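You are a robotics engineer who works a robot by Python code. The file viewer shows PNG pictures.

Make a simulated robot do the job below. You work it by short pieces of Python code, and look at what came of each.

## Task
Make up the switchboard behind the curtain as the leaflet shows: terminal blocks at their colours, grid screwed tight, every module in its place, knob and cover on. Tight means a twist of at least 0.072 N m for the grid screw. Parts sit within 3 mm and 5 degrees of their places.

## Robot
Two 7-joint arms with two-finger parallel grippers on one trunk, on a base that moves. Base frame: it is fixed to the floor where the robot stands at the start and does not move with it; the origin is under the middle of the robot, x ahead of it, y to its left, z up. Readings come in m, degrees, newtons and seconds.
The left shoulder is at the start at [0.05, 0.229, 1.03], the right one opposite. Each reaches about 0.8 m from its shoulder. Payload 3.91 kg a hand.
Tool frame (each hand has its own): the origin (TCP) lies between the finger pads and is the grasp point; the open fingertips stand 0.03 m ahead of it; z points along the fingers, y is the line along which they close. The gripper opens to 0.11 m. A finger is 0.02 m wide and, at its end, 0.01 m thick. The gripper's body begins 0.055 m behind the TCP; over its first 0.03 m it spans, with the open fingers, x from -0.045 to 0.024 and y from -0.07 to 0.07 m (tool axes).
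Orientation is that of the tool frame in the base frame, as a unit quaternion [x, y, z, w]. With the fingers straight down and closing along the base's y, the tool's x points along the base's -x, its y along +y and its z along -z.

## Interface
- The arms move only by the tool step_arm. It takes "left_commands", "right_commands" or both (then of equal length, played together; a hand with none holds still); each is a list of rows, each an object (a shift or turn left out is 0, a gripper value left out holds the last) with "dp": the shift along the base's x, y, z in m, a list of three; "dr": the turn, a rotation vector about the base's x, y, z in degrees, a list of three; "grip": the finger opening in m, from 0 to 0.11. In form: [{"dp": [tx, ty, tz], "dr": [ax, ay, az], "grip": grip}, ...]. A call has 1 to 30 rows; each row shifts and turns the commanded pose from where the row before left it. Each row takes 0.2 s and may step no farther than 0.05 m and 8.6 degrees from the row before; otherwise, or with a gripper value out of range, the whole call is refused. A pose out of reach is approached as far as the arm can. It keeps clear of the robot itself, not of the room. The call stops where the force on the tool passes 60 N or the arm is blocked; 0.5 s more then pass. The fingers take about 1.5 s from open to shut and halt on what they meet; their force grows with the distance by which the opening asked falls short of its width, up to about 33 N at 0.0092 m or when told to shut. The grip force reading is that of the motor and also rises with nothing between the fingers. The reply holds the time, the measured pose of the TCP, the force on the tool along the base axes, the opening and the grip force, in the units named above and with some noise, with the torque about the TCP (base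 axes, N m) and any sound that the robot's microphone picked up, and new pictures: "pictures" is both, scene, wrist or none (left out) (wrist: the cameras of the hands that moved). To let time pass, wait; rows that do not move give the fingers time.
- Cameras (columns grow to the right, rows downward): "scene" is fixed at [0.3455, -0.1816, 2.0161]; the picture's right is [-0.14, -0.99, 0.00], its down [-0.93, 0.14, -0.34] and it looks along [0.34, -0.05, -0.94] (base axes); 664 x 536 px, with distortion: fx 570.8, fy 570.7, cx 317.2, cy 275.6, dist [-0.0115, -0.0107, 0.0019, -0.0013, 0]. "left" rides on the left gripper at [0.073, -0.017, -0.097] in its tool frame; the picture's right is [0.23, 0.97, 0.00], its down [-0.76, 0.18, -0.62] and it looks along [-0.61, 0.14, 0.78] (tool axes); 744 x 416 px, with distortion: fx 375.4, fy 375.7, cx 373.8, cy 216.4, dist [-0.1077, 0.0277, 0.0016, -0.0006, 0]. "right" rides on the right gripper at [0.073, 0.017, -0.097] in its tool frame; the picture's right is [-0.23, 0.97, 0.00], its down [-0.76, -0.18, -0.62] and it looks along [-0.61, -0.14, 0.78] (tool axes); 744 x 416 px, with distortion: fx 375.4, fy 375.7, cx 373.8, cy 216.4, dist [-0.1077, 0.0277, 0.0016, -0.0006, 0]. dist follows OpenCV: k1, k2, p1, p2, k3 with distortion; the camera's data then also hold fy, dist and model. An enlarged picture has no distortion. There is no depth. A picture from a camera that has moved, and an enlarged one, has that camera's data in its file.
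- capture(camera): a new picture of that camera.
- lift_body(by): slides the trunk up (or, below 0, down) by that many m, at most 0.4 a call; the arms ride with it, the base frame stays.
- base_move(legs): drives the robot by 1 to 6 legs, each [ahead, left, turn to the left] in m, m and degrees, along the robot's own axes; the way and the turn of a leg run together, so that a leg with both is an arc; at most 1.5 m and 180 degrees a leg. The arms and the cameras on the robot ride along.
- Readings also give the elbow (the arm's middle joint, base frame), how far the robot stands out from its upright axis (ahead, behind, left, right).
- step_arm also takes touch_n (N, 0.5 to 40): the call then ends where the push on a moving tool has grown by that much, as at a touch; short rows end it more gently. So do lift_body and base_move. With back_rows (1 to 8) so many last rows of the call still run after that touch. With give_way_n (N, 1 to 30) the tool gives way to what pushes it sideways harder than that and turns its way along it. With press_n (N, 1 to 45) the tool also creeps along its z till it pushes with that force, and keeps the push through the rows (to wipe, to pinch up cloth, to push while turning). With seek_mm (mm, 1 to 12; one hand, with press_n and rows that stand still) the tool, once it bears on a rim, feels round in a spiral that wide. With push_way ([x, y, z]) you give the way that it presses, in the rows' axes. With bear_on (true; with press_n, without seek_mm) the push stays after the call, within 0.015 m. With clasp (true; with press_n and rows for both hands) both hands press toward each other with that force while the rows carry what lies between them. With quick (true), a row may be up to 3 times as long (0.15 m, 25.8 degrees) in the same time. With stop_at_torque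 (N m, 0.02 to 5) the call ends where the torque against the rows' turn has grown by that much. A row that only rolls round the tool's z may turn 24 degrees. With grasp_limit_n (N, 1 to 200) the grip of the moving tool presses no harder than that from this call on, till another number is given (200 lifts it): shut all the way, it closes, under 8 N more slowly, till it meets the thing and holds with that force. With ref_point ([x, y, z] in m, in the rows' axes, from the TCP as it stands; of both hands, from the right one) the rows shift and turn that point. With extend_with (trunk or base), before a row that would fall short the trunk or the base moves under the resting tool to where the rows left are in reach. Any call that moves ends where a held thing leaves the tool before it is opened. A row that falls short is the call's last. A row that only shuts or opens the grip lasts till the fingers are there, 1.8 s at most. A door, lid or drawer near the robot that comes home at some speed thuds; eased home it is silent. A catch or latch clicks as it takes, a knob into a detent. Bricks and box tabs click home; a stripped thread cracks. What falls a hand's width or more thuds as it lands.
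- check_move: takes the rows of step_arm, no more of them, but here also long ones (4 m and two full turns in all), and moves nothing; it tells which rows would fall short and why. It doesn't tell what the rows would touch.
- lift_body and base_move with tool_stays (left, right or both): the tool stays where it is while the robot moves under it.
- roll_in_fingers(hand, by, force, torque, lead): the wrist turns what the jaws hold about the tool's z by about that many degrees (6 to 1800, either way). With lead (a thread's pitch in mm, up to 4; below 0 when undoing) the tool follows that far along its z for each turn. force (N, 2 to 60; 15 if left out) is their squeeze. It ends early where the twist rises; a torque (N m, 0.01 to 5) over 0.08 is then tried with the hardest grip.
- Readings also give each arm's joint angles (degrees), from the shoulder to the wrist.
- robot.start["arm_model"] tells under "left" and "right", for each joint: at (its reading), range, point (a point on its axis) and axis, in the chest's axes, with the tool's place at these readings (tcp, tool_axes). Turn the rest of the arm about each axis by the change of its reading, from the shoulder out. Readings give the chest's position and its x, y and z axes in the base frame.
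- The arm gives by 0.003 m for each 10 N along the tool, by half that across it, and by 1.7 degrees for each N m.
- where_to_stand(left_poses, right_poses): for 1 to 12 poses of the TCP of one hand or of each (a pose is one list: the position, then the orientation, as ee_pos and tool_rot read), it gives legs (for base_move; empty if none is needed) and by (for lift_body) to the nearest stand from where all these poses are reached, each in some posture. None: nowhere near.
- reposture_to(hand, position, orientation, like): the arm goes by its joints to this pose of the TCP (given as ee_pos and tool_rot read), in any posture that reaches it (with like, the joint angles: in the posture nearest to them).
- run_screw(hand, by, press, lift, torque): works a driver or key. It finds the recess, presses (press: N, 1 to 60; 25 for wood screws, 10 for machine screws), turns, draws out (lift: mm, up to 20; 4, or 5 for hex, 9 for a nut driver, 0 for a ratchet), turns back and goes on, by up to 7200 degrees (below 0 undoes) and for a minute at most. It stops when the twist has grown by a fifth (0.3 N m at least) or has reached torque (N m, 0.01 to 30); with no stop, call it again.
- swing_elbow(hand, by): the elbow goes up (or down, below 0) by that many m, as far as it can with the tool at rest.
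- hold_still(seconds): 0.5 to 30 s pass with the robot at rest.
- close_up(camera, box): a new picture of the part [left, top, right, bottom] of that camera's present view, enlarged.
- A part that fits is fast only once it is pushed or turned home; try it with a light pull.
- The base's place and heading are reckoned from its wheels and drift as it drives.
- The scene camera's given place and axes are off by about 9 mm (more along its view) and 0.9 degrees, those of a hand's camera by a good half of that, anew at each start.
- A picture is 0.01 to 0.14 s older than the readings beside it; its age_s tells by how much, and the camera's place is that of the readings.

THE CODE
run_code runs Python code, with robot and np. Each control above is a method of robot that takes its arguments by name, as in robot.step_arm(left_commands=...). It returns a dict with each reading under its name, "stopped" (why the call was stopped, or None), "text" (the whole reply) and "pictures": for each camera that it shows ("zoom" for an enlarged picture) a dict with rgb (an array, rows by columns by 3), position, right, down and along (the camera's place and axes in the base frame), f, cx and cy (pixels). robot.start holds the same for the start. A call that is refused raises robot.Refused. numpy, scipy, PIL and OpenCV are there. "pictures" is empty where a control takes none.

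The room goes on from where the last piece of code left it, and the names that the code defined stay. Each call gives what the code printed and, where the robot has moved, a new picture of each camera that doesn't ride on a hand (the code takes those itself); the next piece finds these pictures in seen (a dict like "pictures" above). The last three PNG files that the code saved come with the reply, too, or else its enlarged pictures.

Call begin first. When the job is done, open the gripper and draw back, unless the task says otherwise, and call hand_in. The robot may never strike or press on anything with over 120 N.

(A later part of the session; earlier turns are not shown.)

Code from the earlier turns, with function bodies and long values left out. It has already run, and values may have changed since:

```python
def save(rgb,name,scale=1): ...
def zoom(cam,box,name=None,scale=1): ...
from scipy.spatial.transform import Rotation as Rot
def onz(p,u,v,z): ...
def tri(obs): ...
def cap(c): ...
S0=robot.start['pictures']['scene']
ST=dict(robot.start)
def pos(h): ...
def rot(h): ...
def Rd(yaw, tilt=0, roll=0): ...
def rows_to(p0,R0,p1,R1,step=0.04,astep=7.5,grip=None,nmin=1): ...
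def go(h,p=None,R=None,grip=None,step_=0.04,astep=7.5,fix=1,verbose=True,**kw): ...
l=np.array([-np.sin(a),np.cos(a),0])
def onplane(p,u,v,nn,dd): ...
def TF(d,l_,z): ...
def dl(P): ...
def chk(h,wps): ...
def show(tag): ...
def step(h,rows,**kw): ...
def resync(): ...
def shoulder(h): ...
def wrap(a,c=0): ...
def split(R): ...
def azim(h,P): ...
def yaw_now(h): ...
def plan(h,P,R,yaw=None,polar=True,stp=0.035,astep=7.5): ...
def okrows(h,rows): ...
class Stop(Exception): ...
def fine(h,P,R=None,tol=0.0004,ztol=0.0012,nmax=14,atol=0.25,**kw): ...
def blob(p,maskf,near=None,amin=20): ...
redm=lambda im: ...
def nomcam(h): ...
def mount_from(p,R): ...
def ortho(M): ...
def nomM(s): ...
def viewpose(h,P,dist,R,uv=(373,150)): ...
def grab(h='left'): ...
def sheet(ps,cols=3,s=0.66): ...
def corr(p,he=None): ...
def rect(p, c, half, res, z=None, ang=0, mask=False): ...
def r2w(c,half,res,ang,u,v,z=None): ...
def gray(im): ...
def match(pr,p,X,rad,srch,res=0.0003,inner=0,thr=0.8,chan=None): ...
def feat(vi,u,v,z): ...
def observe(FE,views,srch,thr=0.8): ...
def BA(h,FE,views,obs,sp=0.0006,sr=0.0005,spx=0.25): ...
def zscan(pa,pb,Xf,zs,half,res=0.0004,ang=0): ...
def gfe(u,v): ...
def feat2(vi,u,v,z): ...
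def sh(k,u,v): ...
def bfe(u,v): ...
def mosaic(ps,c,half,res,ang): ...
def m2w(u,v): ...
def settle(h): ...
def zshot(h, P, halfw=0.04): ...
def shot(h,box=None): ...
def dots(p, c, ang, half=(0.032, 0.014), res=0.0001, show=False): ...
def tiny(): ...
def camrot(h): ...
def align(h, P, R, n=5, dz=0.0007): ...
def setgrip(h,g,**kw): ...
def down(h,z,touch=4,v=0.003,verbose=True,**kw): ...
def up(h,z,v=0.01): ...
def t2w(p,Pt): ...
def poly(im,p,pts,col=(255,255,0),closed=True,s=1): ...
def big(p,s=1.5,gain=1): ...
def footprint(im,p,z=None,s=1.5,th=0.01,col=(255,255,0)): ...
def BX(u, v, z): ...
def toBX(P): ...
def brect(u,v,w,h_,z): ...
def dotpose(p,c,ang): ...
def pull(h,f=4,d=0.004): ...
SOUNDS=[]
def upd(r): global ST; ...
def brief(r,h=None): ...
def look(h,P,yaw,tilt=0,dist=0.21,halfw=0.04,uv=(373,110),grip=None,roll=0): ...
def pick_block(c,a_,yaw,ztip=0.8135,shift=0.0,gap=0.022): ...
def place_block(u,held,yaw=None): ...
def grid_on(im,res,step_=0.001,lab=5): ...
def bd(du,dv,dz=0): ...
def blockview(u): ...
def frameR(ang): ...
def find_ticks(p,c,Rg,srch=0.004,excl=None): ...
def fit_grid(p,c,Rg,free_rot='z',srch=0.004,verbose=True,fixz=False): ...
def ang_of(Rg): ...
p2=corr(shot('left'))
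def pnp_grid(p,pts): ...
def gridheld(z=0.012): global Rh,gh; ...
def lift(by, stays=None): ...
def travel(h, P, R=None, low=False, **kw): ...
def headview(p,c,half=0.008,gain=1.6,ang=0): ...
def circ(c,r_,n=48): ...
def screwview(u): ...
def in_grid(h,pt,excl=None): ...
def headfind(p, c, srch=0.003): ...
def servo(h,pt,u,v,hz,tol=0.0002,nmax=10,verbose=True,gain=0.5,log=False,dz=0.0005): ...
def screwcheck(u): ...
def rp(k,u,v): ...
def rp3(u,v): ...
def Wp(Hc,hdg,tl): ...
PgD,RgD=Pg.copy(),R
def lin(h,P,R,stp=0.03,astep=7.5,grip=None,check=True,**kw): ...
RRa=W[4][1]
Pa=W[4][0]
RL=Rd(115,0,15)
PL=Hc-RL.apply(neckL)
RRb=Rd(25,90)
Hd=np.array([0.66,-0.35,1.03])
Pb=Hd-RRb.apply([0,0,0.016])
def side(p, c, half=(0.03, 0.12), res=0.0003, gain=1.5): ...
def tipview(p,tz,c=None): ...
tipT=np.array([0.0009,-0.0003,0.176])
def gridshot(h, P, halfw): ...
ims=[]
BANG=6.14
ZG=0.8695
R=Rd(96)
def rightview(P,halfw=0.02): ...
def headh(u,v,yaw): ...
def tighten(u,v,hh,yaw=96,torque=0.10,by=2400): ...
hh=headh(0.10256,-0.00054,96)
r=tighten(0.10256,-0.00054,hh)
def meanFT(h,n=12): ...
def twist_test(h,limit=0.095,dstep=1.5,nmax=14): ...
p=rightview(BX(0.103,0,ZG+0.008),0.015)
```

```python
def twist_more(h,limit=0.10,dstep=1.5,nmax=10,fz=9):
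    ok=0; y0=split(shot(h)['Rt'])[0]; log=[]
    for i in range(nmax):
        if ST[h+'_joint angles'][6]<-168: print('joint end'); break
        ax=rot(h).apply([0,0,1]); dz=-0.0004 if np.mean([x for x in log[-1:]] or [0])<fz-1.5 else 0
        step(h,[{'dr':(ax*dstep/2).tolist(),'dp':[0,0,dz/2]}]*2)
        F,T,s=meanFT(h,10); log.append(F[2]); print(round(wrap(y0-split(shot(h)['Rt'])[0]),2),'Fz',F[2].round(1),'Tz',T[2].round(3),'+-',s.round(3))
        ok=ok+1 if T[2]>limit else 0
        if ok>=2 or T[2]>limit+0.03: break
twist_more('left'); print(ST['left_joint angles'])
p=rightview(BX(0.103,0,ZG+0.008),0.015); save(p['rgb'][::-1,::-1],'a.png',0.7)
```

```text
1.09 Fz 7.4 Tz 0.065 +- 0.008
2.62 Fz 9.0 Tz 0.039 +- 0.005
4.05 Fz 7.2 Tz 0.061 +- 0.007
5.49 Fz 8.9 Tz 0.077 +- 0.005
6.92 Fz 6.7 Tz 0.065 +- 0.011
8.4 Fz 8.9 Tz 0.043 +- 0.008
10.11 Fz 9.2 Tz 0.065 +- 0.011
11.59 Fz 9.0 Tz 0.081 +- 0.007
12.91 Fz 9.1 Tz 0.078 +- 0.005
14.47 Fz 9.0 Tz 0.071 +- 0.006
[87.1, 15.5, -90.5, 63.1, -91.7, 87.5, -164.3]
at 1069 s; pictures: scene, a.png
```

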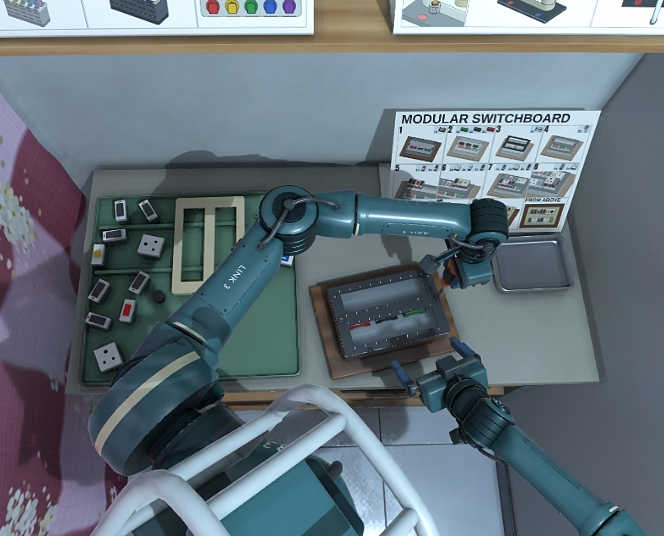

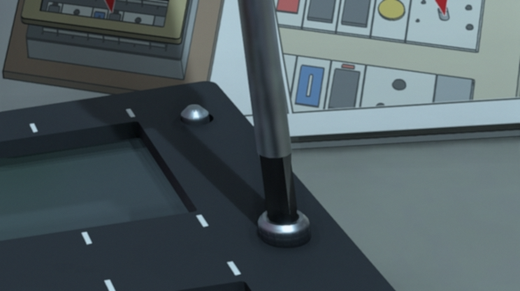

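```python
def reseat(h,u,v,back=180):
    q=shot(h); y0=yaw_now(h); y0=wrap(split(q['Rt'])[0],y0); ztip=q['tcpm'][2]
    up(h,ztip+0.009,v=0.003)
    R=Rd(y0+back); P=BX(u,v,ztip+0.009)-R.apply(tipT*[1,1,0]); travel(h,P,R,yaw=y0+back,polar=False); align(h,P,R,n=2)
    servo(h,tipT,u,v,0.0065,tol=0.0004,nmax=6)
    r=down(h,ztip-0.006,touch=7,v=0.001)
    loc,f,q=in_grid(h,tipT); print('tip',loc*1000)
step('left',[{'dr':[0,0,0.7]}])
reseat('left',0.10256,-0.00054)
def dyn_test(h,tq,deg=12,rate=0.6):
    for i in range(6):
        if ST[h+'_contact_force'][2]>7: break
        step(h,[{'dp':[0,0,-0.0007]}])
    y0=split(shot(h)['Rt'])[0]; F0=ST[h+'_contact_force']
    r=step(h,[{'dr':[0,0,-rate]}]*int(deg/rate),stop_at_torque=tq)
    print('limit',tq,'turned',round(wrap(y0-split(shot(h)['Rt'])[0]),2),'Fz0',F0[2],brief(r,h)); return r
r=dyn_test('left',0.08)
p=rightview(BX(0.103,0,ZG+0.008),0.015); save(p['rgb'][::-1,::-1],'a.png',0.7)
```

```text
servo 2 err mm [0.21 0.06 0.29] ticks 11 0.15
l: p=[ 0.6794 -0.4959  1.046 ] F=[0.9, 0.3, 1.0] T=[0.02, -0.03, 0.01] gap=0.0327 gf=32.4 t=1082.3 stop=stopped in row 11 (left hand): the force on the tool changed by as much as  
tip [102.8271  -0.4275   0.9448]
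limit 0.08 turned 0.73 Fz0 7.4 l: p=[ 0.6785 -0.4955  1.0468] F=[0.4, 0.0, -0.4] T=[-0.01, 0.0, 0.03] gap=0.0327 gf=33.3 t=1085.7 stop=stopped in row 3 (left hand): the torque grew by the amount asked; the comm
at 1086 s; pictures: scene, a.png
```

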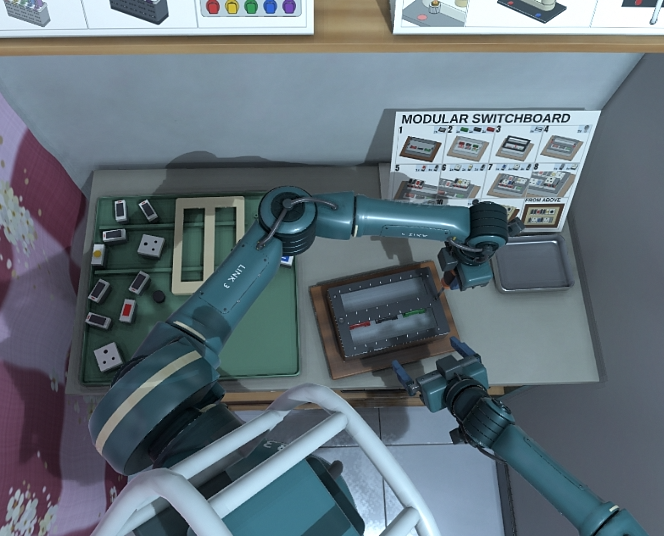

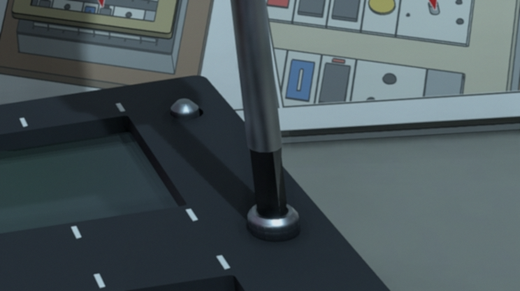

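```python
r=dyn_test('left',0.10)
r=dyn_test('left',0.10)
up('left',1.056,v=0.003)
for k in range(2):
    y0=split(shot('left')['Rt'])[0]; r=step('left',[{'dr':[0,0,-0.6]}]*20,stop_at_torque=0.08); print('free air',round(wrap(y0-split(shot('left')['Rt'])[0]),2),r['stopped'])
up('left',1.066,v=0.005)
hh=headh(0.10256,-0.00054,96)
p=rightview(BX(0.103,0,ZG+0.004),0.012); save(p['rgb'][::-1,::-1],'a.png',0.8)
```

```text
limit 0.1 turned 0.54 Fz0 7.6 l: p=[ 0.6789 -0.4957  1.0468] F=[0.0, -0.1, 0.8] T=[-0.02, -0.01, 0.07] gap=0.0327 gf=33.1 t=1088.8 stop=stopped in row 3 (left hand): the torque grew by the amount asked; the comm 
limit 0.1 turned 0.7 Fz0 7.4 l: p=[ 0.6814 -0.4952  1.0475] F=[0.0, 0.7, -0.7] T=[0.0, -0.01, 0.04] gap=0.0327 gf=32.9 t=1091.5 stop=stopped in row 3 (left hand): the torque grew by the amount asked; the comm 
free air 11.99 None
free air 11.62 None
head [102.6658  -0.8787   5.5865] grid [  0.2575   0.2323 869.5184] 6.1412481515135005
at 1104 s; pictures: scene, a.png
```

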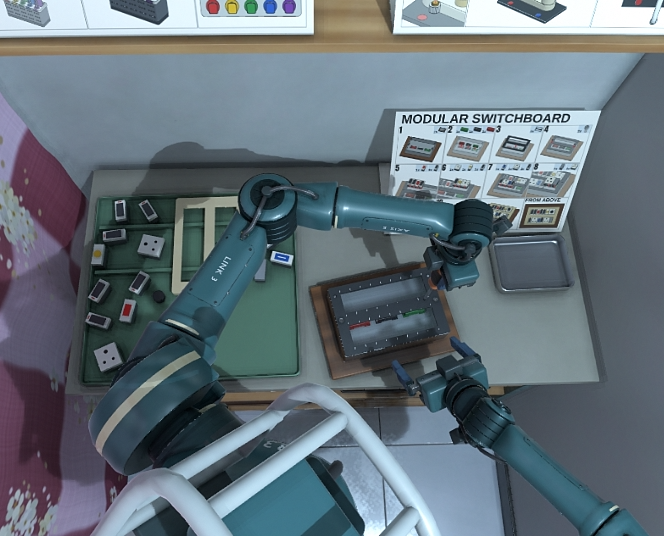

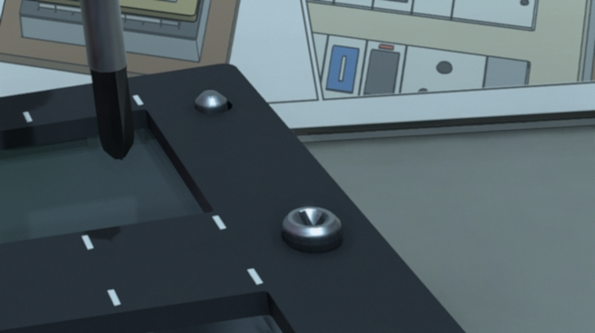

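```python
r=tighten(-0.1036,-0.00055,0.0086,yaw=110)
```

```text
servo 1 err mm [ 0.31 -0.01 -0.8 ] ticks 6 0.11
l: p=[ 0.6578 -0.2895  1.0517] F=[-0.3, -0.9, -0.7] T=[0.0, -0.02, -0.02] gap=0.0327 gf=33.2 t=1163.4 stop=None {'turned': 809.0} None [76.7, 51.0, -78.8, 119.0, -97.0, 94.7, -122.2]
at 1163 s; pictures: scene, a.png
```

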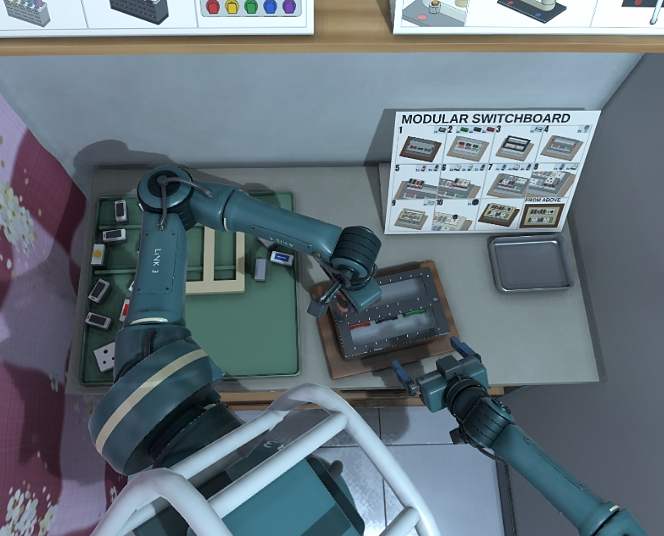

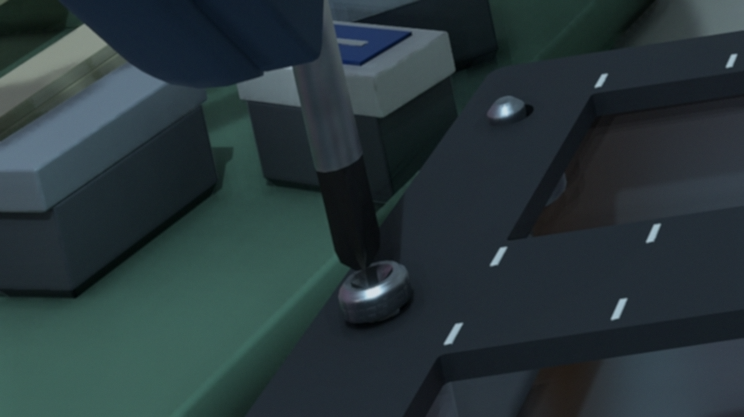

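```python
servo('left',tipT,-0.1036,-0.00055,0.009,tol=0.0004,nmax=5)
r=down('left',1.042,touch=7,v=0.001); loc,f,q=in_grid('left',tipT); print('tip',loc*1000)
r=dyn_test('left',0.08,deg=15); loc,f,q=in_grid('left',tipT); print('tip',loc*1000)
up('left',1.066,v=0.004)
r=tighten(-0.1036,-0.00055,0.0065,yaw=110)
```

```text
servo 5 err mm [-0.45 -0.08  0.33] ticks 13 0.11
l: p=[ 0.6576 -0.2923  1.0465] F=[0.3, 0.0, 0.4] T=[0.05, -0.04, 0.0] gap=0.0327 gf=32.9 t=1170.8 stop=stopped in row 11 (left hand): the force on the tool changed by as much as  
tip [-103.8937   -0.7416    1.7483]
limit 0.08 turned 15.11 Fz0 9.1 l: p=[ 0.6565 -0.2906  1.0476] F=[0.2, 1.5, 8.6] T=[0.21, -0.03, 0.04] gap=0.0327 gf=32.3 t=1178.2 stop=None 
tip [-103.6717   -0.7212    1.8709]
servo 2 err mm [ 0.12 -0.34  0.22] ticks 6 0.07
l: p=[ 0.6586 -0.2897  1.0511] F=[1.1, -0.7, 0.1] T=[-0.01, 0.0, 0.01] gap=0.0326 gf=33.8 t=1241.2 stop=None {'turned': 384.0} None [74.5, 50.7, -75.1, 119.2, -97.4, 97.1, -134.2]
at 1241 s; pictures: scene, a.png
```

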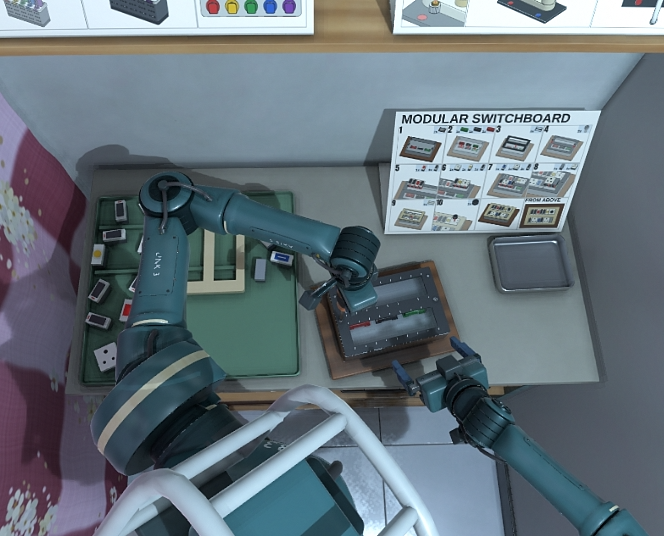

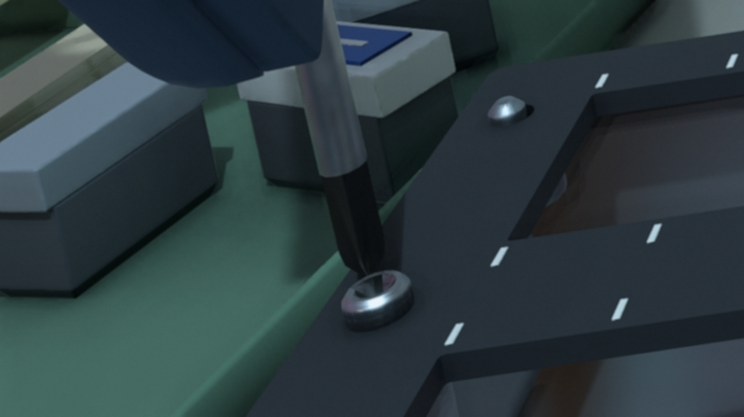

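```python
up('left',1.066,v=0.004)
r=tighten(-0.1036,-0.00055,0.0048,yaw=110)
loc,f,q=in_grid('left',tipT); print('tip',loc*1000)
```

```text
servo 1 err mm [ 0.18 -0.27 -0.04] ticks 6 0.07
l: p=[ 0.6585 -0.2929  1.046 ] F=[0.0, 0.6, -0.3] T=[0.01, 0.04, -0.01] gap=0.0326 gf=32.8 t=1265.7 stop=the twist has grown {'turned': 4.0} the twist has grown [71.9, 49.3, -72.2, 118.3, -98.5, 99.5, -20.6]
tip [-103.2344   -0.8879    0.5588]
at 1266 s; pictures: scene, a.png
```

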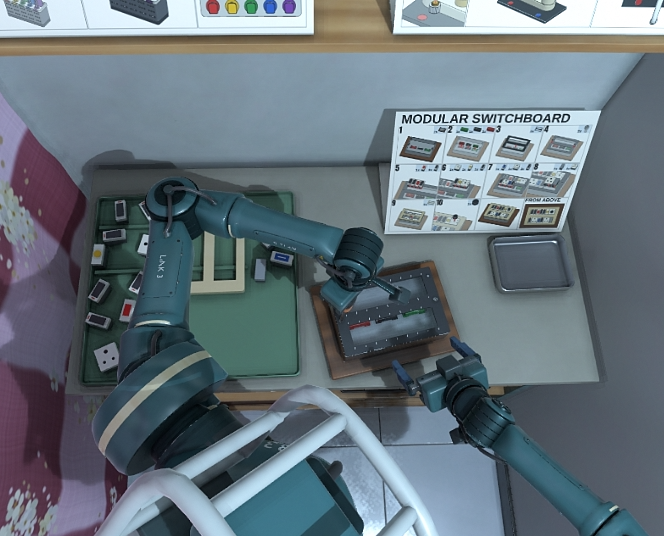

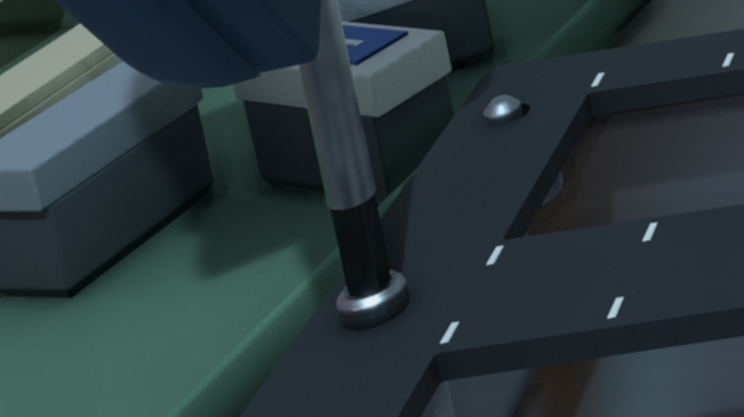

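```python
for tq in (0.08,0.10,0.12):
    r=dyn_test('left',tq,deg=3.6)
    if not r['stopped']: break
    step('left',[{'dr':[0,0,0.3]}])
tiny()
```

```text
limit 0.08 turned 2.24 Fz0 9.2 l: p=[ 0.6568 -0.2929  1.0451] F=[-0.2, 0.4, -1.0] T=[-0.04, 0.12, 0.02] gap=0.0326 gf=33.0 t=1270.1 stop=stopped in row 6 (left hand): the torque grew by the amount asked; the comm 
limit 0.1 turned 3.34 Fz0 8.3 l: p=[ 0.6565 -0.2926  1.0451] F=[-1.9, 1.2, 9.2] T=[0.1, 0.16, 0.17] gap=0.0326 gf=32.9 t=1274.7 stop=None
at 1275 s; pictures: scene, a.png
```

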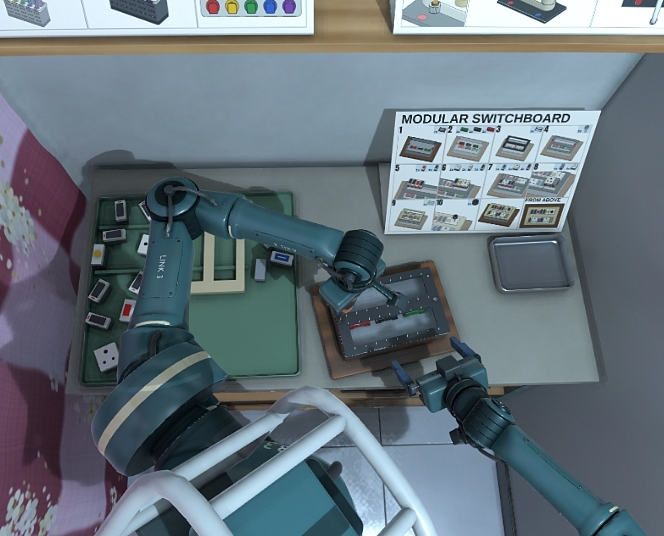

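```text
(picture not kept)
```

```python
T=[]
for i in range(10): step('left',[{}]); T.append(ST['left_wrist_torque'][2])
print(T,np.mean(T),ST['left_contact_force'])
step('left',[{'dr':[0,0,0.3]}]); print(meanFT('left',6))
up('left',1.066,v=0.003)
hh=headh(-0.1036,-0.00055,96)
ims=[]
for u in (-0.103,0.103):
    p=rightview(BX(u,0,ZG+0.003),0.01); ims.append(np.clip(p['rgb'][::-1,::-1][100:330,220:520]*2.0,0,255))
save(np.hstack(ims),'a.png',1.8)
```

```text
[0.04, 0.02, 0.04, 0.09, 0.04, 0.04, 0.04, 0.05, 0.07, 0.07] 0.05 [-0.6, 0.6, 8.4]
(array([-1.1333,  0.6333,  8.75  ]), array([0.1133, 0.1517, 0.0267]), np.float64(0.005091750772173156))
Traceback (most recent call last):
  File "code116", line 7, in <module>
    hh=headh(-0.1036,-0.00055,96)
  File "code107", line 4, in headh
    p=gridshot('left',BX(u,0,ZG+0.006),0.012); c=headfind(p,BX(u,v,ZG+0.006)); o,d=p['position'],c-p['position']; d/=np.linalg.norm(d)
  File "code105", line 7, in gridshot
    p=zshot(h,P,halfw); dR=frameR(BANG)*f[1].inv()
                                        ~^^^
TypeError: 'NoneType' object is not subscriptable
at 1285 s; pictures: scene, 1898_zoom.png
```

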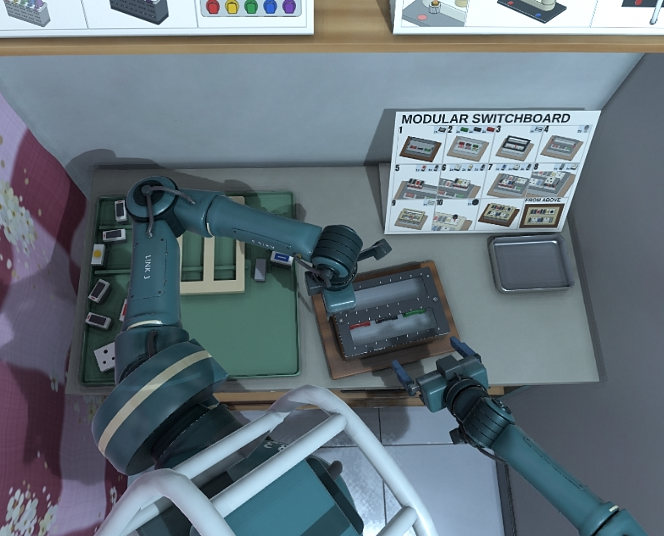

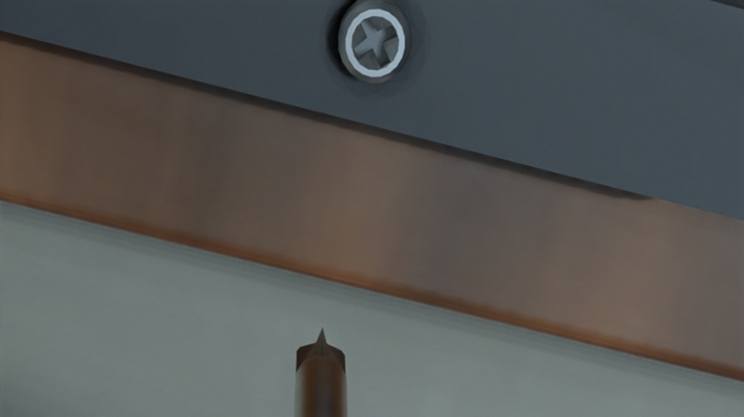

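```python
R=Rd(6); travel('left',BX(-0.1036,0,1.066)+R.apply([-0.025,0,0]),R,yaw=6,stp=0.015); settle('left')
p=gridshot('left',BX(-0.1036,0,ZG+0.004),0.012); print(toBX(p['fit'][0])*1000,ang_of(p['fit'][1]))
a1=headview(p,BX(-0.1036,-0.00055,ZG+0.004),half=0.006,ang=BANG)
p=zshot('left',t2w(shot('left'),tipT),0.02); a2=tipview(p,tipT[2])[40:281,40:281]
save(np.hstack([a1,a2]),'a.png',2)
```

```text
[  0.8856   0.4292 869.8087] 6.175656655293166
at 1289 s; pictures: scene, a.png
```

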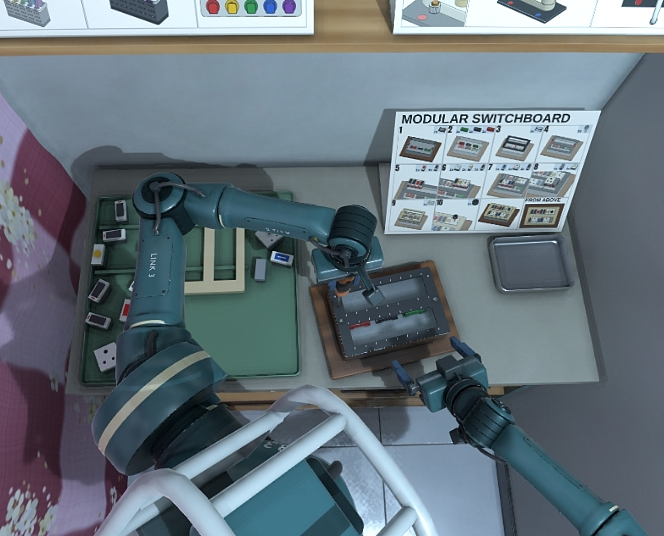

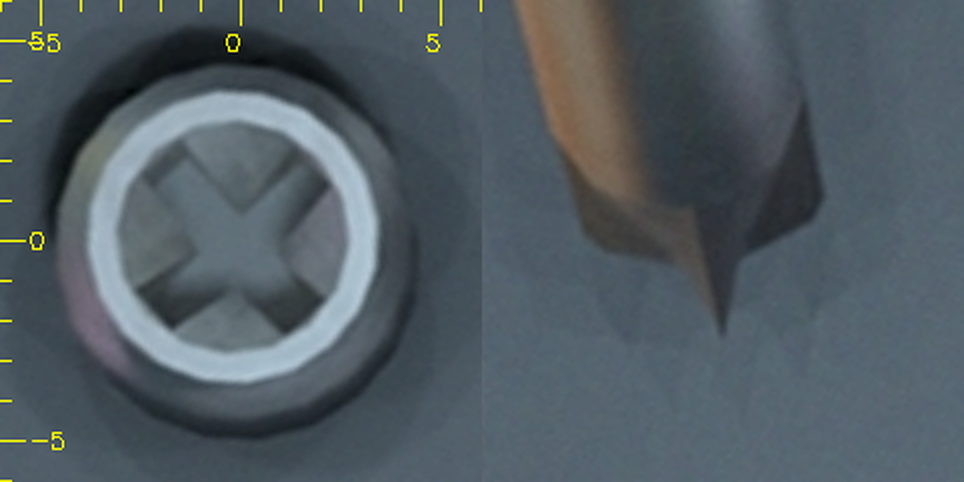

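```python
u,v=-0.1037,-0.0005; R=Rd(130); P=BX(u,v,1.058)-R.apply(tipT*[1,1,0])
travel('left',P+[0,0,0.008],R,yaw=130,stp=0.015); align('left',P,R,n=2)
servo('left',tipT,u,v,0.007,tol=0.0004,nmax=6)
r=down('left',1.04,touch=7,v=0.001); loc,f,q=in_grid('left',tipT); print('tip',loc*1000)
if loc[2]<0.0015:
    print('baseline',meanFT('left',5))
    r=dyn_test('left',0.10,deg=17.9)
    step('left',[{'dr':[0,0,0.6]}]); print('baseline',meanFT('left',5))
    r=dyn_test('left',0.10,deg=12)
tiny()
```

```text
servo 3 err mm [-0.17 -0.33  0.09] ticks 10 0.07
l: p=[ 0.6581 -0.29    1.0459] F=[0.2, 0.0, 1.5] T=[-0.03, -0.02, 0.01] gap=0.0326 gf=32.5 t=1300.3 stop=stopped in row 12 (left hand): the force on the tool changed by as much as  
tip [-103.163    -0.2405    0.4626]
baseline (array([-0.08, -0.32,  0.06]), array([-0.042, -0.018,  0.004]), np.float64(0.00606630035524124))
limit 0.1 turned 6.27 Fz0 6.4 l: p=[ 0.6579 -0.2915  1.0465] F=[0.5, -0.4, -0.3] T=[0.02, -0.03, 0.06] gap=0.0326 gf=33.1 t=1308.4 stop=stopped in row 13 (left hand): the torque grew by the amount asked; the com 
baseline (array([ 0.22, -0.16, -0.4 ]), array([ 0.022, -0.01 ,  0.018]), np.float64(0.009549869109050656))
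limit 0.1 turned 8.59 Fz0 7.2 l: p=[ 0.6595 -0.2916  1.0457] F=[-0.3, 0.7, 0.0] T=[-0.01, -0.02, 0.01] gap=0.0326 gf=32.9 t=1317.9 stop=stopped in row 16 (left hand): the torque grew by the amount asked; the com
at 1318 s; pictures: scene, a.png
```

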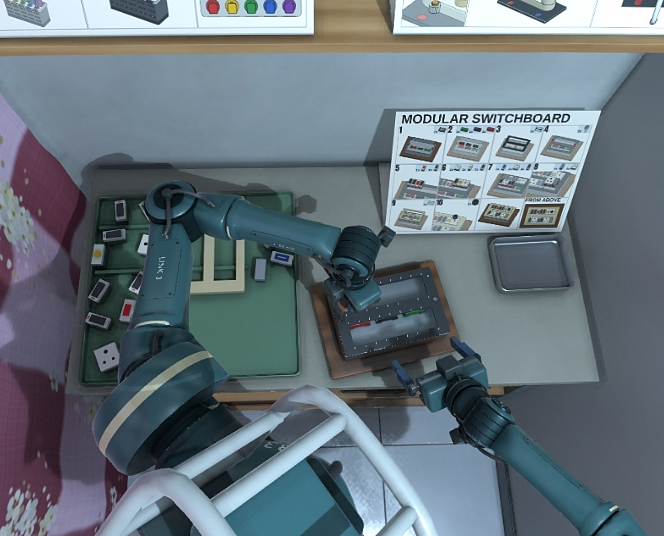

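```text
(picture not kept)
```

```python
for k in range(2):
    step('left',[{'dr':[0,0,0.6]}]); print('baseline',meanFT('left',4)[1])
    y0=split(shot('left')['Rt'])[0]; r=dyn_test('left',0.10,deg=7.2)
    if r['stopped'] and wrap(y0-split(shot('left')['Rt'])[0])<2.5: break
print(SOUNDS); tiny()
```

```text
baseline [ 0.0025 -0.025   0.03  ]
limit 0.1 turned 6.69 Fz0 7.1 l: p=[ 0.6593 -0.2924  1.0466] F=[-0.3, -0.5, 9.0] T=[0.1, 0.01, 0.08] gap=0.0326 gf=32.9 t=1325.6 stop=None 
baseline [0.0775 0.02   0.02  ]
limit 0.1 turned 0.83 Fz0 10.0 l: p=[ 0.6592 -0.2924  1.0466] F=[0.7, -0.1, -0.4] T=[-0.02, -0.03, 0.06] gap=0.0326 gf=32.9 t=1328.4 stop=stopped in row 4 (left hand): the torque grew by the amount asked; the comm 
[(315.1, 'snap'), (356.0, 'snap'), (424.3, 'snap')]
at 1328 s; pictures: scene, a.png
```

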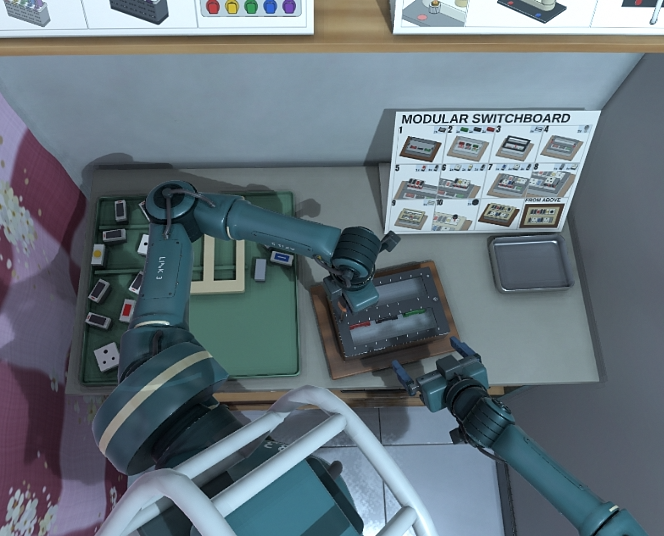

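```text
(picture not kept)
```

```python
step('left',[{'dr':[0,0,0.6]}]); up('left',1.066,v=0.003); up('left',1.086,v=0.01)
neckT=np.array([0.0003,-0.0001,0.0558]); RG=Rd(85); PG=Hd-RG.apply(neckT)
lin('right',[0.55,-0.41,1.03],RRb,stp=0.015,astep=5,grip=0.06)
travel('left',PG,RG,yaw=85,stp=0.015); print(align('left',PG,RG,n=3))
lin('right',Pb-RRb.apply([0,0,0.05]),RRb,stp=0.015)
r=lin('right',Pb,RRb,stp=0.004,touch_n=3); print(align('right',Pb,RRb,n=3),ST['right_joint angles'])
save(sheet([shot('right'),shot('left')],2,0.9),'a.png')
```

```text
(array([ 0.7521,  0.4741, -0.2642]), array([-0.0189, -0.249 ,  0.103 ]))
(array([ 0.7519, -0.398 , -0.6705]), array([-0.1109,  0.1267,  0.2855])) [54.3, 20.7, -87.9, 90.9, -149.8, -10.9, -154.4]
at 1344 s; pictures: scene, a.png
```

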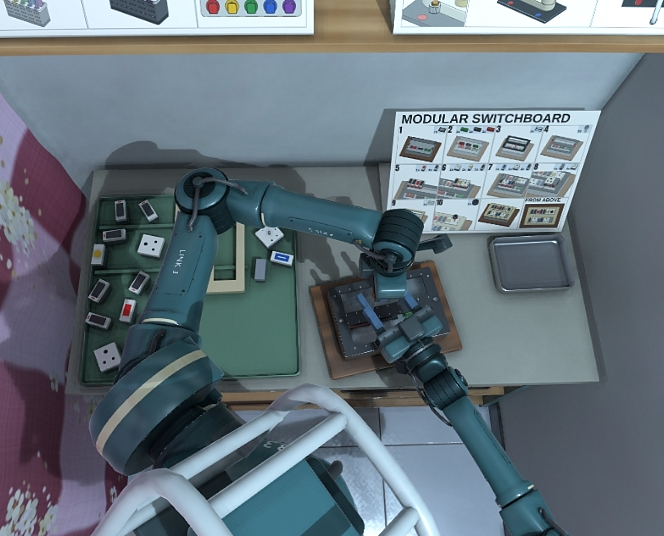

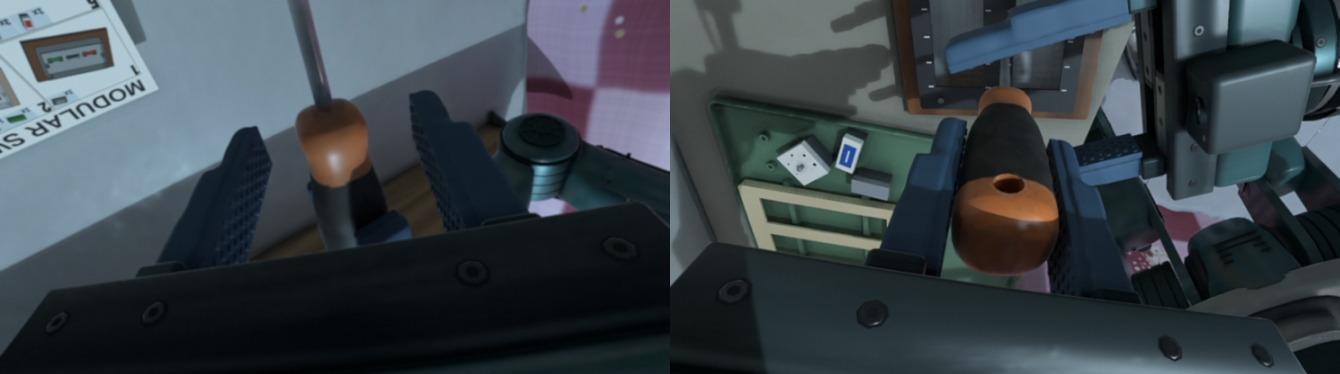

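```python
r=setgrip('right',0.0,grasp_limit_n=200); print(brief(r))
assert 0.02<ST['right_finger_gap']<0.03
r=setgrip('left',0.06); lin('left',PG+[0,0,0.068],RG,stp=0.008)
travel('left',[0.77,-0.33,1.155],Rd(115),yaw=115,stp=0.02)
lin('right',(Pb+Pa)/2,Rd(25,97)*Rot.from_euler('z',45,degrees=True),astep=5); lin('right',Pa,RRa,astep=5); print(align('right',Pa,RRa,n=3))
travel('left',PL-RL.apply([0,0,0.075]),RL,yaw=115,stp=0.015)
print(align('left',PL-RL.apply([0,0,0.06]),RL,n=2))
p=corr(shot('left')); im=big(p,1.0); poly(im,p,t2w(p,[[0.05,0,0.0793],[-0.16,0,0.0793]]),closed=False,s=1.0)
save(sheet([im,shot('right')],2,0.9),'a.png')
```

```text
l: p=[ 0.6609 -0.3499  1.085 ] F=[0.8, -0.1, -1.0] T=[-0.03, -0.03, -0.16] gap=0.0325 gf=32.4 r: p=[ 0.6464 -0.356   1.0296] F=[-0.6, 0.7, -1.0] T=[0.01, 0.01, 0.15] gap=0.0253 gf=33.0 t=1345.7 stop=None 
(array([-0.3459, -0.3089,  0.0133]), array([-0.3929, -0.1776,  0.215 ]))
(array([0.3123, 0.6893, 0.242 ]), array([0.0266, 0.1912, 0.1672]))
at 1362 s; pictures: scene, a.png
```

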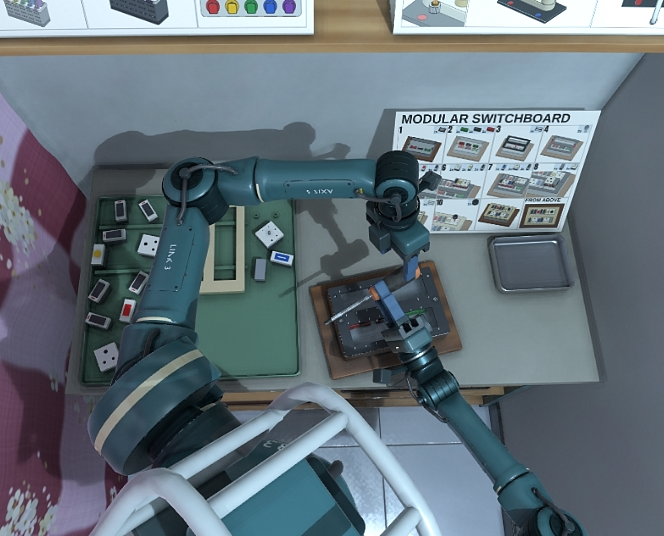

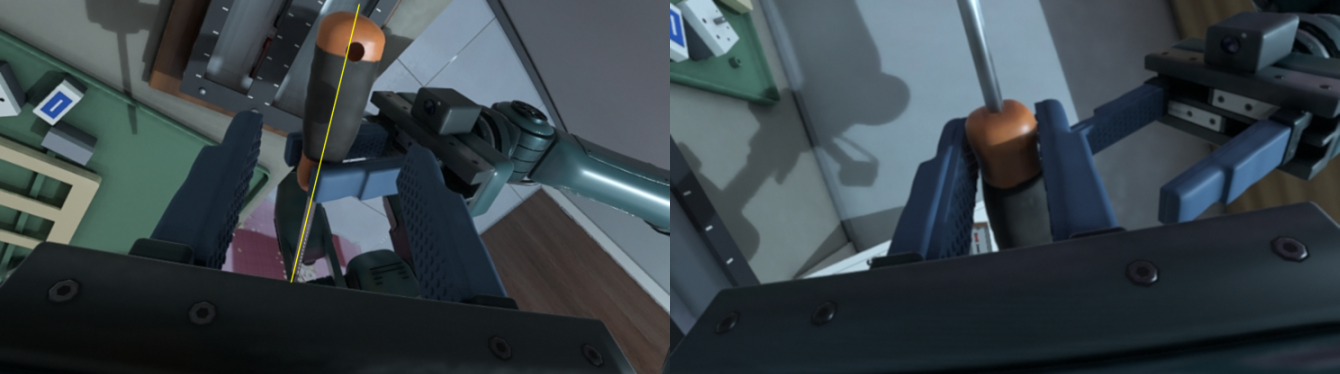

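```python
r=lin('left',PL,RL,stp=0.004,touch_n=3); print(align('left',PL,RL,n=2))
r=setgrip('left',0.0,grasp_limit_n=200); print(brief(r))
assert 0.028<ST['left_finger_gap']<0.037
setgrip('right',0.06); lin('right',Pa-RRa.apply([0,0,0.07]),RRa,stp=0.008)
travel('left',PL+[0.06,0.03,0.0],RL,yaw=115,stp=0.015)
lin('right',[0.57,-0.46,1.05],Rd(20,90),astep=6); lin('right',[0.52,-0.48,1.03],Rd(-10,50)); lin('right',[0.40,-0.47,1.08],Rd(-30,0),grip=0.11)
travel('left',TF(0.76,-0.12,1.0),Rd(20),yaw=20,stp=0.02,astep=5)
travel('left',PgD+[0,0,0.1]+0.004*l,RgD,yaw=-5,stp=0.015,astep=5)
travel('left',PgD+[0,0,0.03]+0.004*l,RgD,yaw=-5,stp=0.012); print(align('left',PgD+[0,0,0.02]+0.004*l,RgD,n=2))
r=down('left',PgD[2]-0.003,touch=2.5,v=0.002)
p=corr(shot('left')); save(p['rgb'],'a.png')
```

```text
(array([-1.0794,  0.7006,  0.3862]), array([-0.0472,  0.1793,  0.1518]))
l: p=[ 0.6805 -0.3858  1.059 ] F=[0.2, 0.6, -0.1] T=[-0.01, 0.0, 0.01] gap=0.0322 gf=33.5 r: p=[ 0.6466 -0.3571  1.0354] F=[-0.1, 0.3, -0.4] T=[-0.03, 0.01, -0.01] gap=0.0252 gf=32.6 t=1368.7 stop=None 
(array([0.2798, 0.9781, 0.1747]), array([-0.3532,  0.3599, -0.267 ]))
l: p=[ 0.6353 -0.1592  0.8391] F=[0.3, -0.7, 1.2] T=[0.0, 0.02, 0.02] gap=0.0322 gf=33.3 t=1395.0 stop=stopped in row 11 (left hand): the force on the tool changed by as much as
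at 1395 s; pictures: scene, a.png
```

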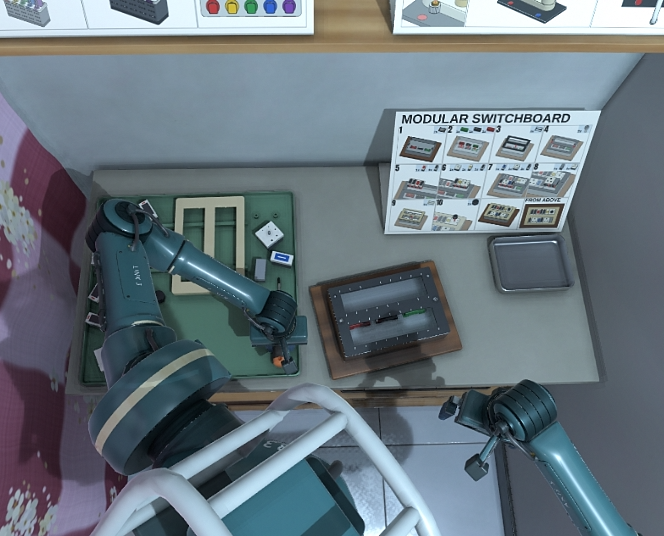

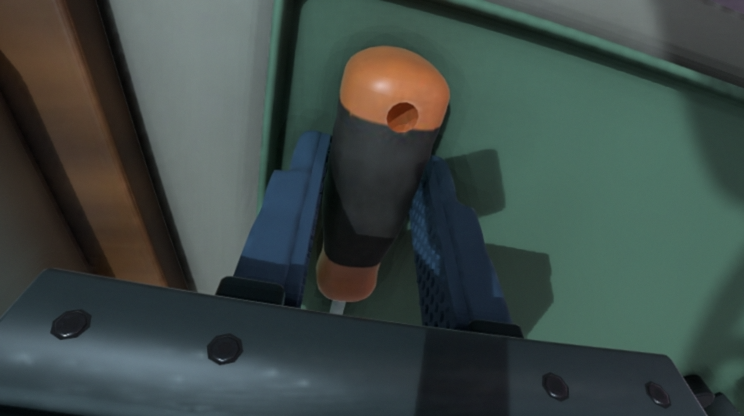

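```python
setgrip('left',0.04); up('left',0.90,v=0.008); up('left',0.95,v=0.02)
travel('left',TF(0.78,-0.1,0.97),Rd(20),yaw=20,grip=0.11)
lift(-0.10)
BL=m2w(859,423)
p1=look('left',BL-[0,0,0.012],-7,tilt=30,dist=0.24,halfw=0.035,uv=(373,140)); print(pos('left'))
p2=look('left',BL-[0,0,0.012],83,tilt=-15,dist=0.21,halfw=0.035,uv=(373,110))
p3=look('left',BL-[0,0,0.012],-97+0,tilt=25,dist=0.24,halfw=0.035,uv=(373,140)) if False else None
save(sheet([p1,p2],2,1.0),'a.png')
# leaflet from above panel
LP=onz(S0,541,215,0.845); print(LP,dl(LP))
zoom('scene',[478,190,568,240],'b.png',1.6);
```

```text
lift [0.2681, -0.0957, 1.1666] [ 0.7614 -0.1962  0.9732] [ 0.3999 -0.47    0.9803] None
Traceback (most recent call last):
  File "code123", line 6, in <module>
    p1=look('left',BL-[0,0,0.012],-7,tilt=30,dist=0.24,halfw=0.035,uv=(373,140)); print(pos('left'))
  File "code42", line 4, in look
    R=Rd(yaw,tilt,roll); travel(h,viewpose(h,P,dist,R,uv=uv),R,yaw=yaw,grip=grip); settle(h); return zshot(h,P,halfw)
                         ~~~~~~^^^^^^^^^^^^^^^^^^^^^^^^^^^^^^^^^^^^^^^^^^^^^^^^^^
  File "code69", line 15, in travel
    return _travel(h,P,R,**kw)
  File "code19", line 53, in travel
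    if not ok: raise Stop('unreachable: '+t)
               ^^^^^^^^^^^^^^^^^^^^^^^^^^^^^
Stop: unreachable: left hand would fall short: row 6 (row 6: joint 4 at its end (1 is at the shoulder); short by 0.013 m and 5.0 degrees; the last pose is in reach with the trunk moved by 0.05 m; with extend_with the robot looks for a place from which the rows are in reach)
at 1403 s; pictures: scene
```

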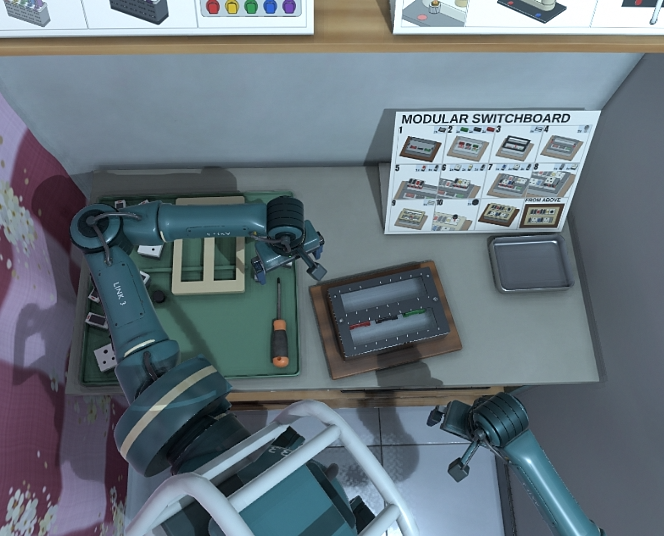

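```python
lin('right',[0.37,-0.47,1.08],rot('right'))
p1=look('left',BL-[0,0,0.012],83,tilt=25,dist=0.25,halfw=0.035,uv=(373,140)); print(pos('left'))
p2=look('left',BL-[0,0,0.012],83,tilt=-15,dist=0.22,halfw=0.035,uv=(373,110))
save(sheet([p1,p2],2,1.0),'a.png')
save(np.hstack([grid_on(rect(p,[BL[0],BL[1],0.8352],0.035,0.00015,ang=-7),0.00015) for p in (p1,p2)]),'c.png')
zoom('scene',[498,195,568,235],'b.png',1.2); print(dl(p1['position']),dl(p2['position']),dl(BL))
```

```text
[ 0.8056 -0.2217  0.9189]
[ 0.8425 -0.2252  0.9717] [ 0.836  -0.0625  1.033 ] [ 0.8185 -0.0345  0.835 ]
at 1410 s; pictures: scene, a.png, c.png, b.png
```

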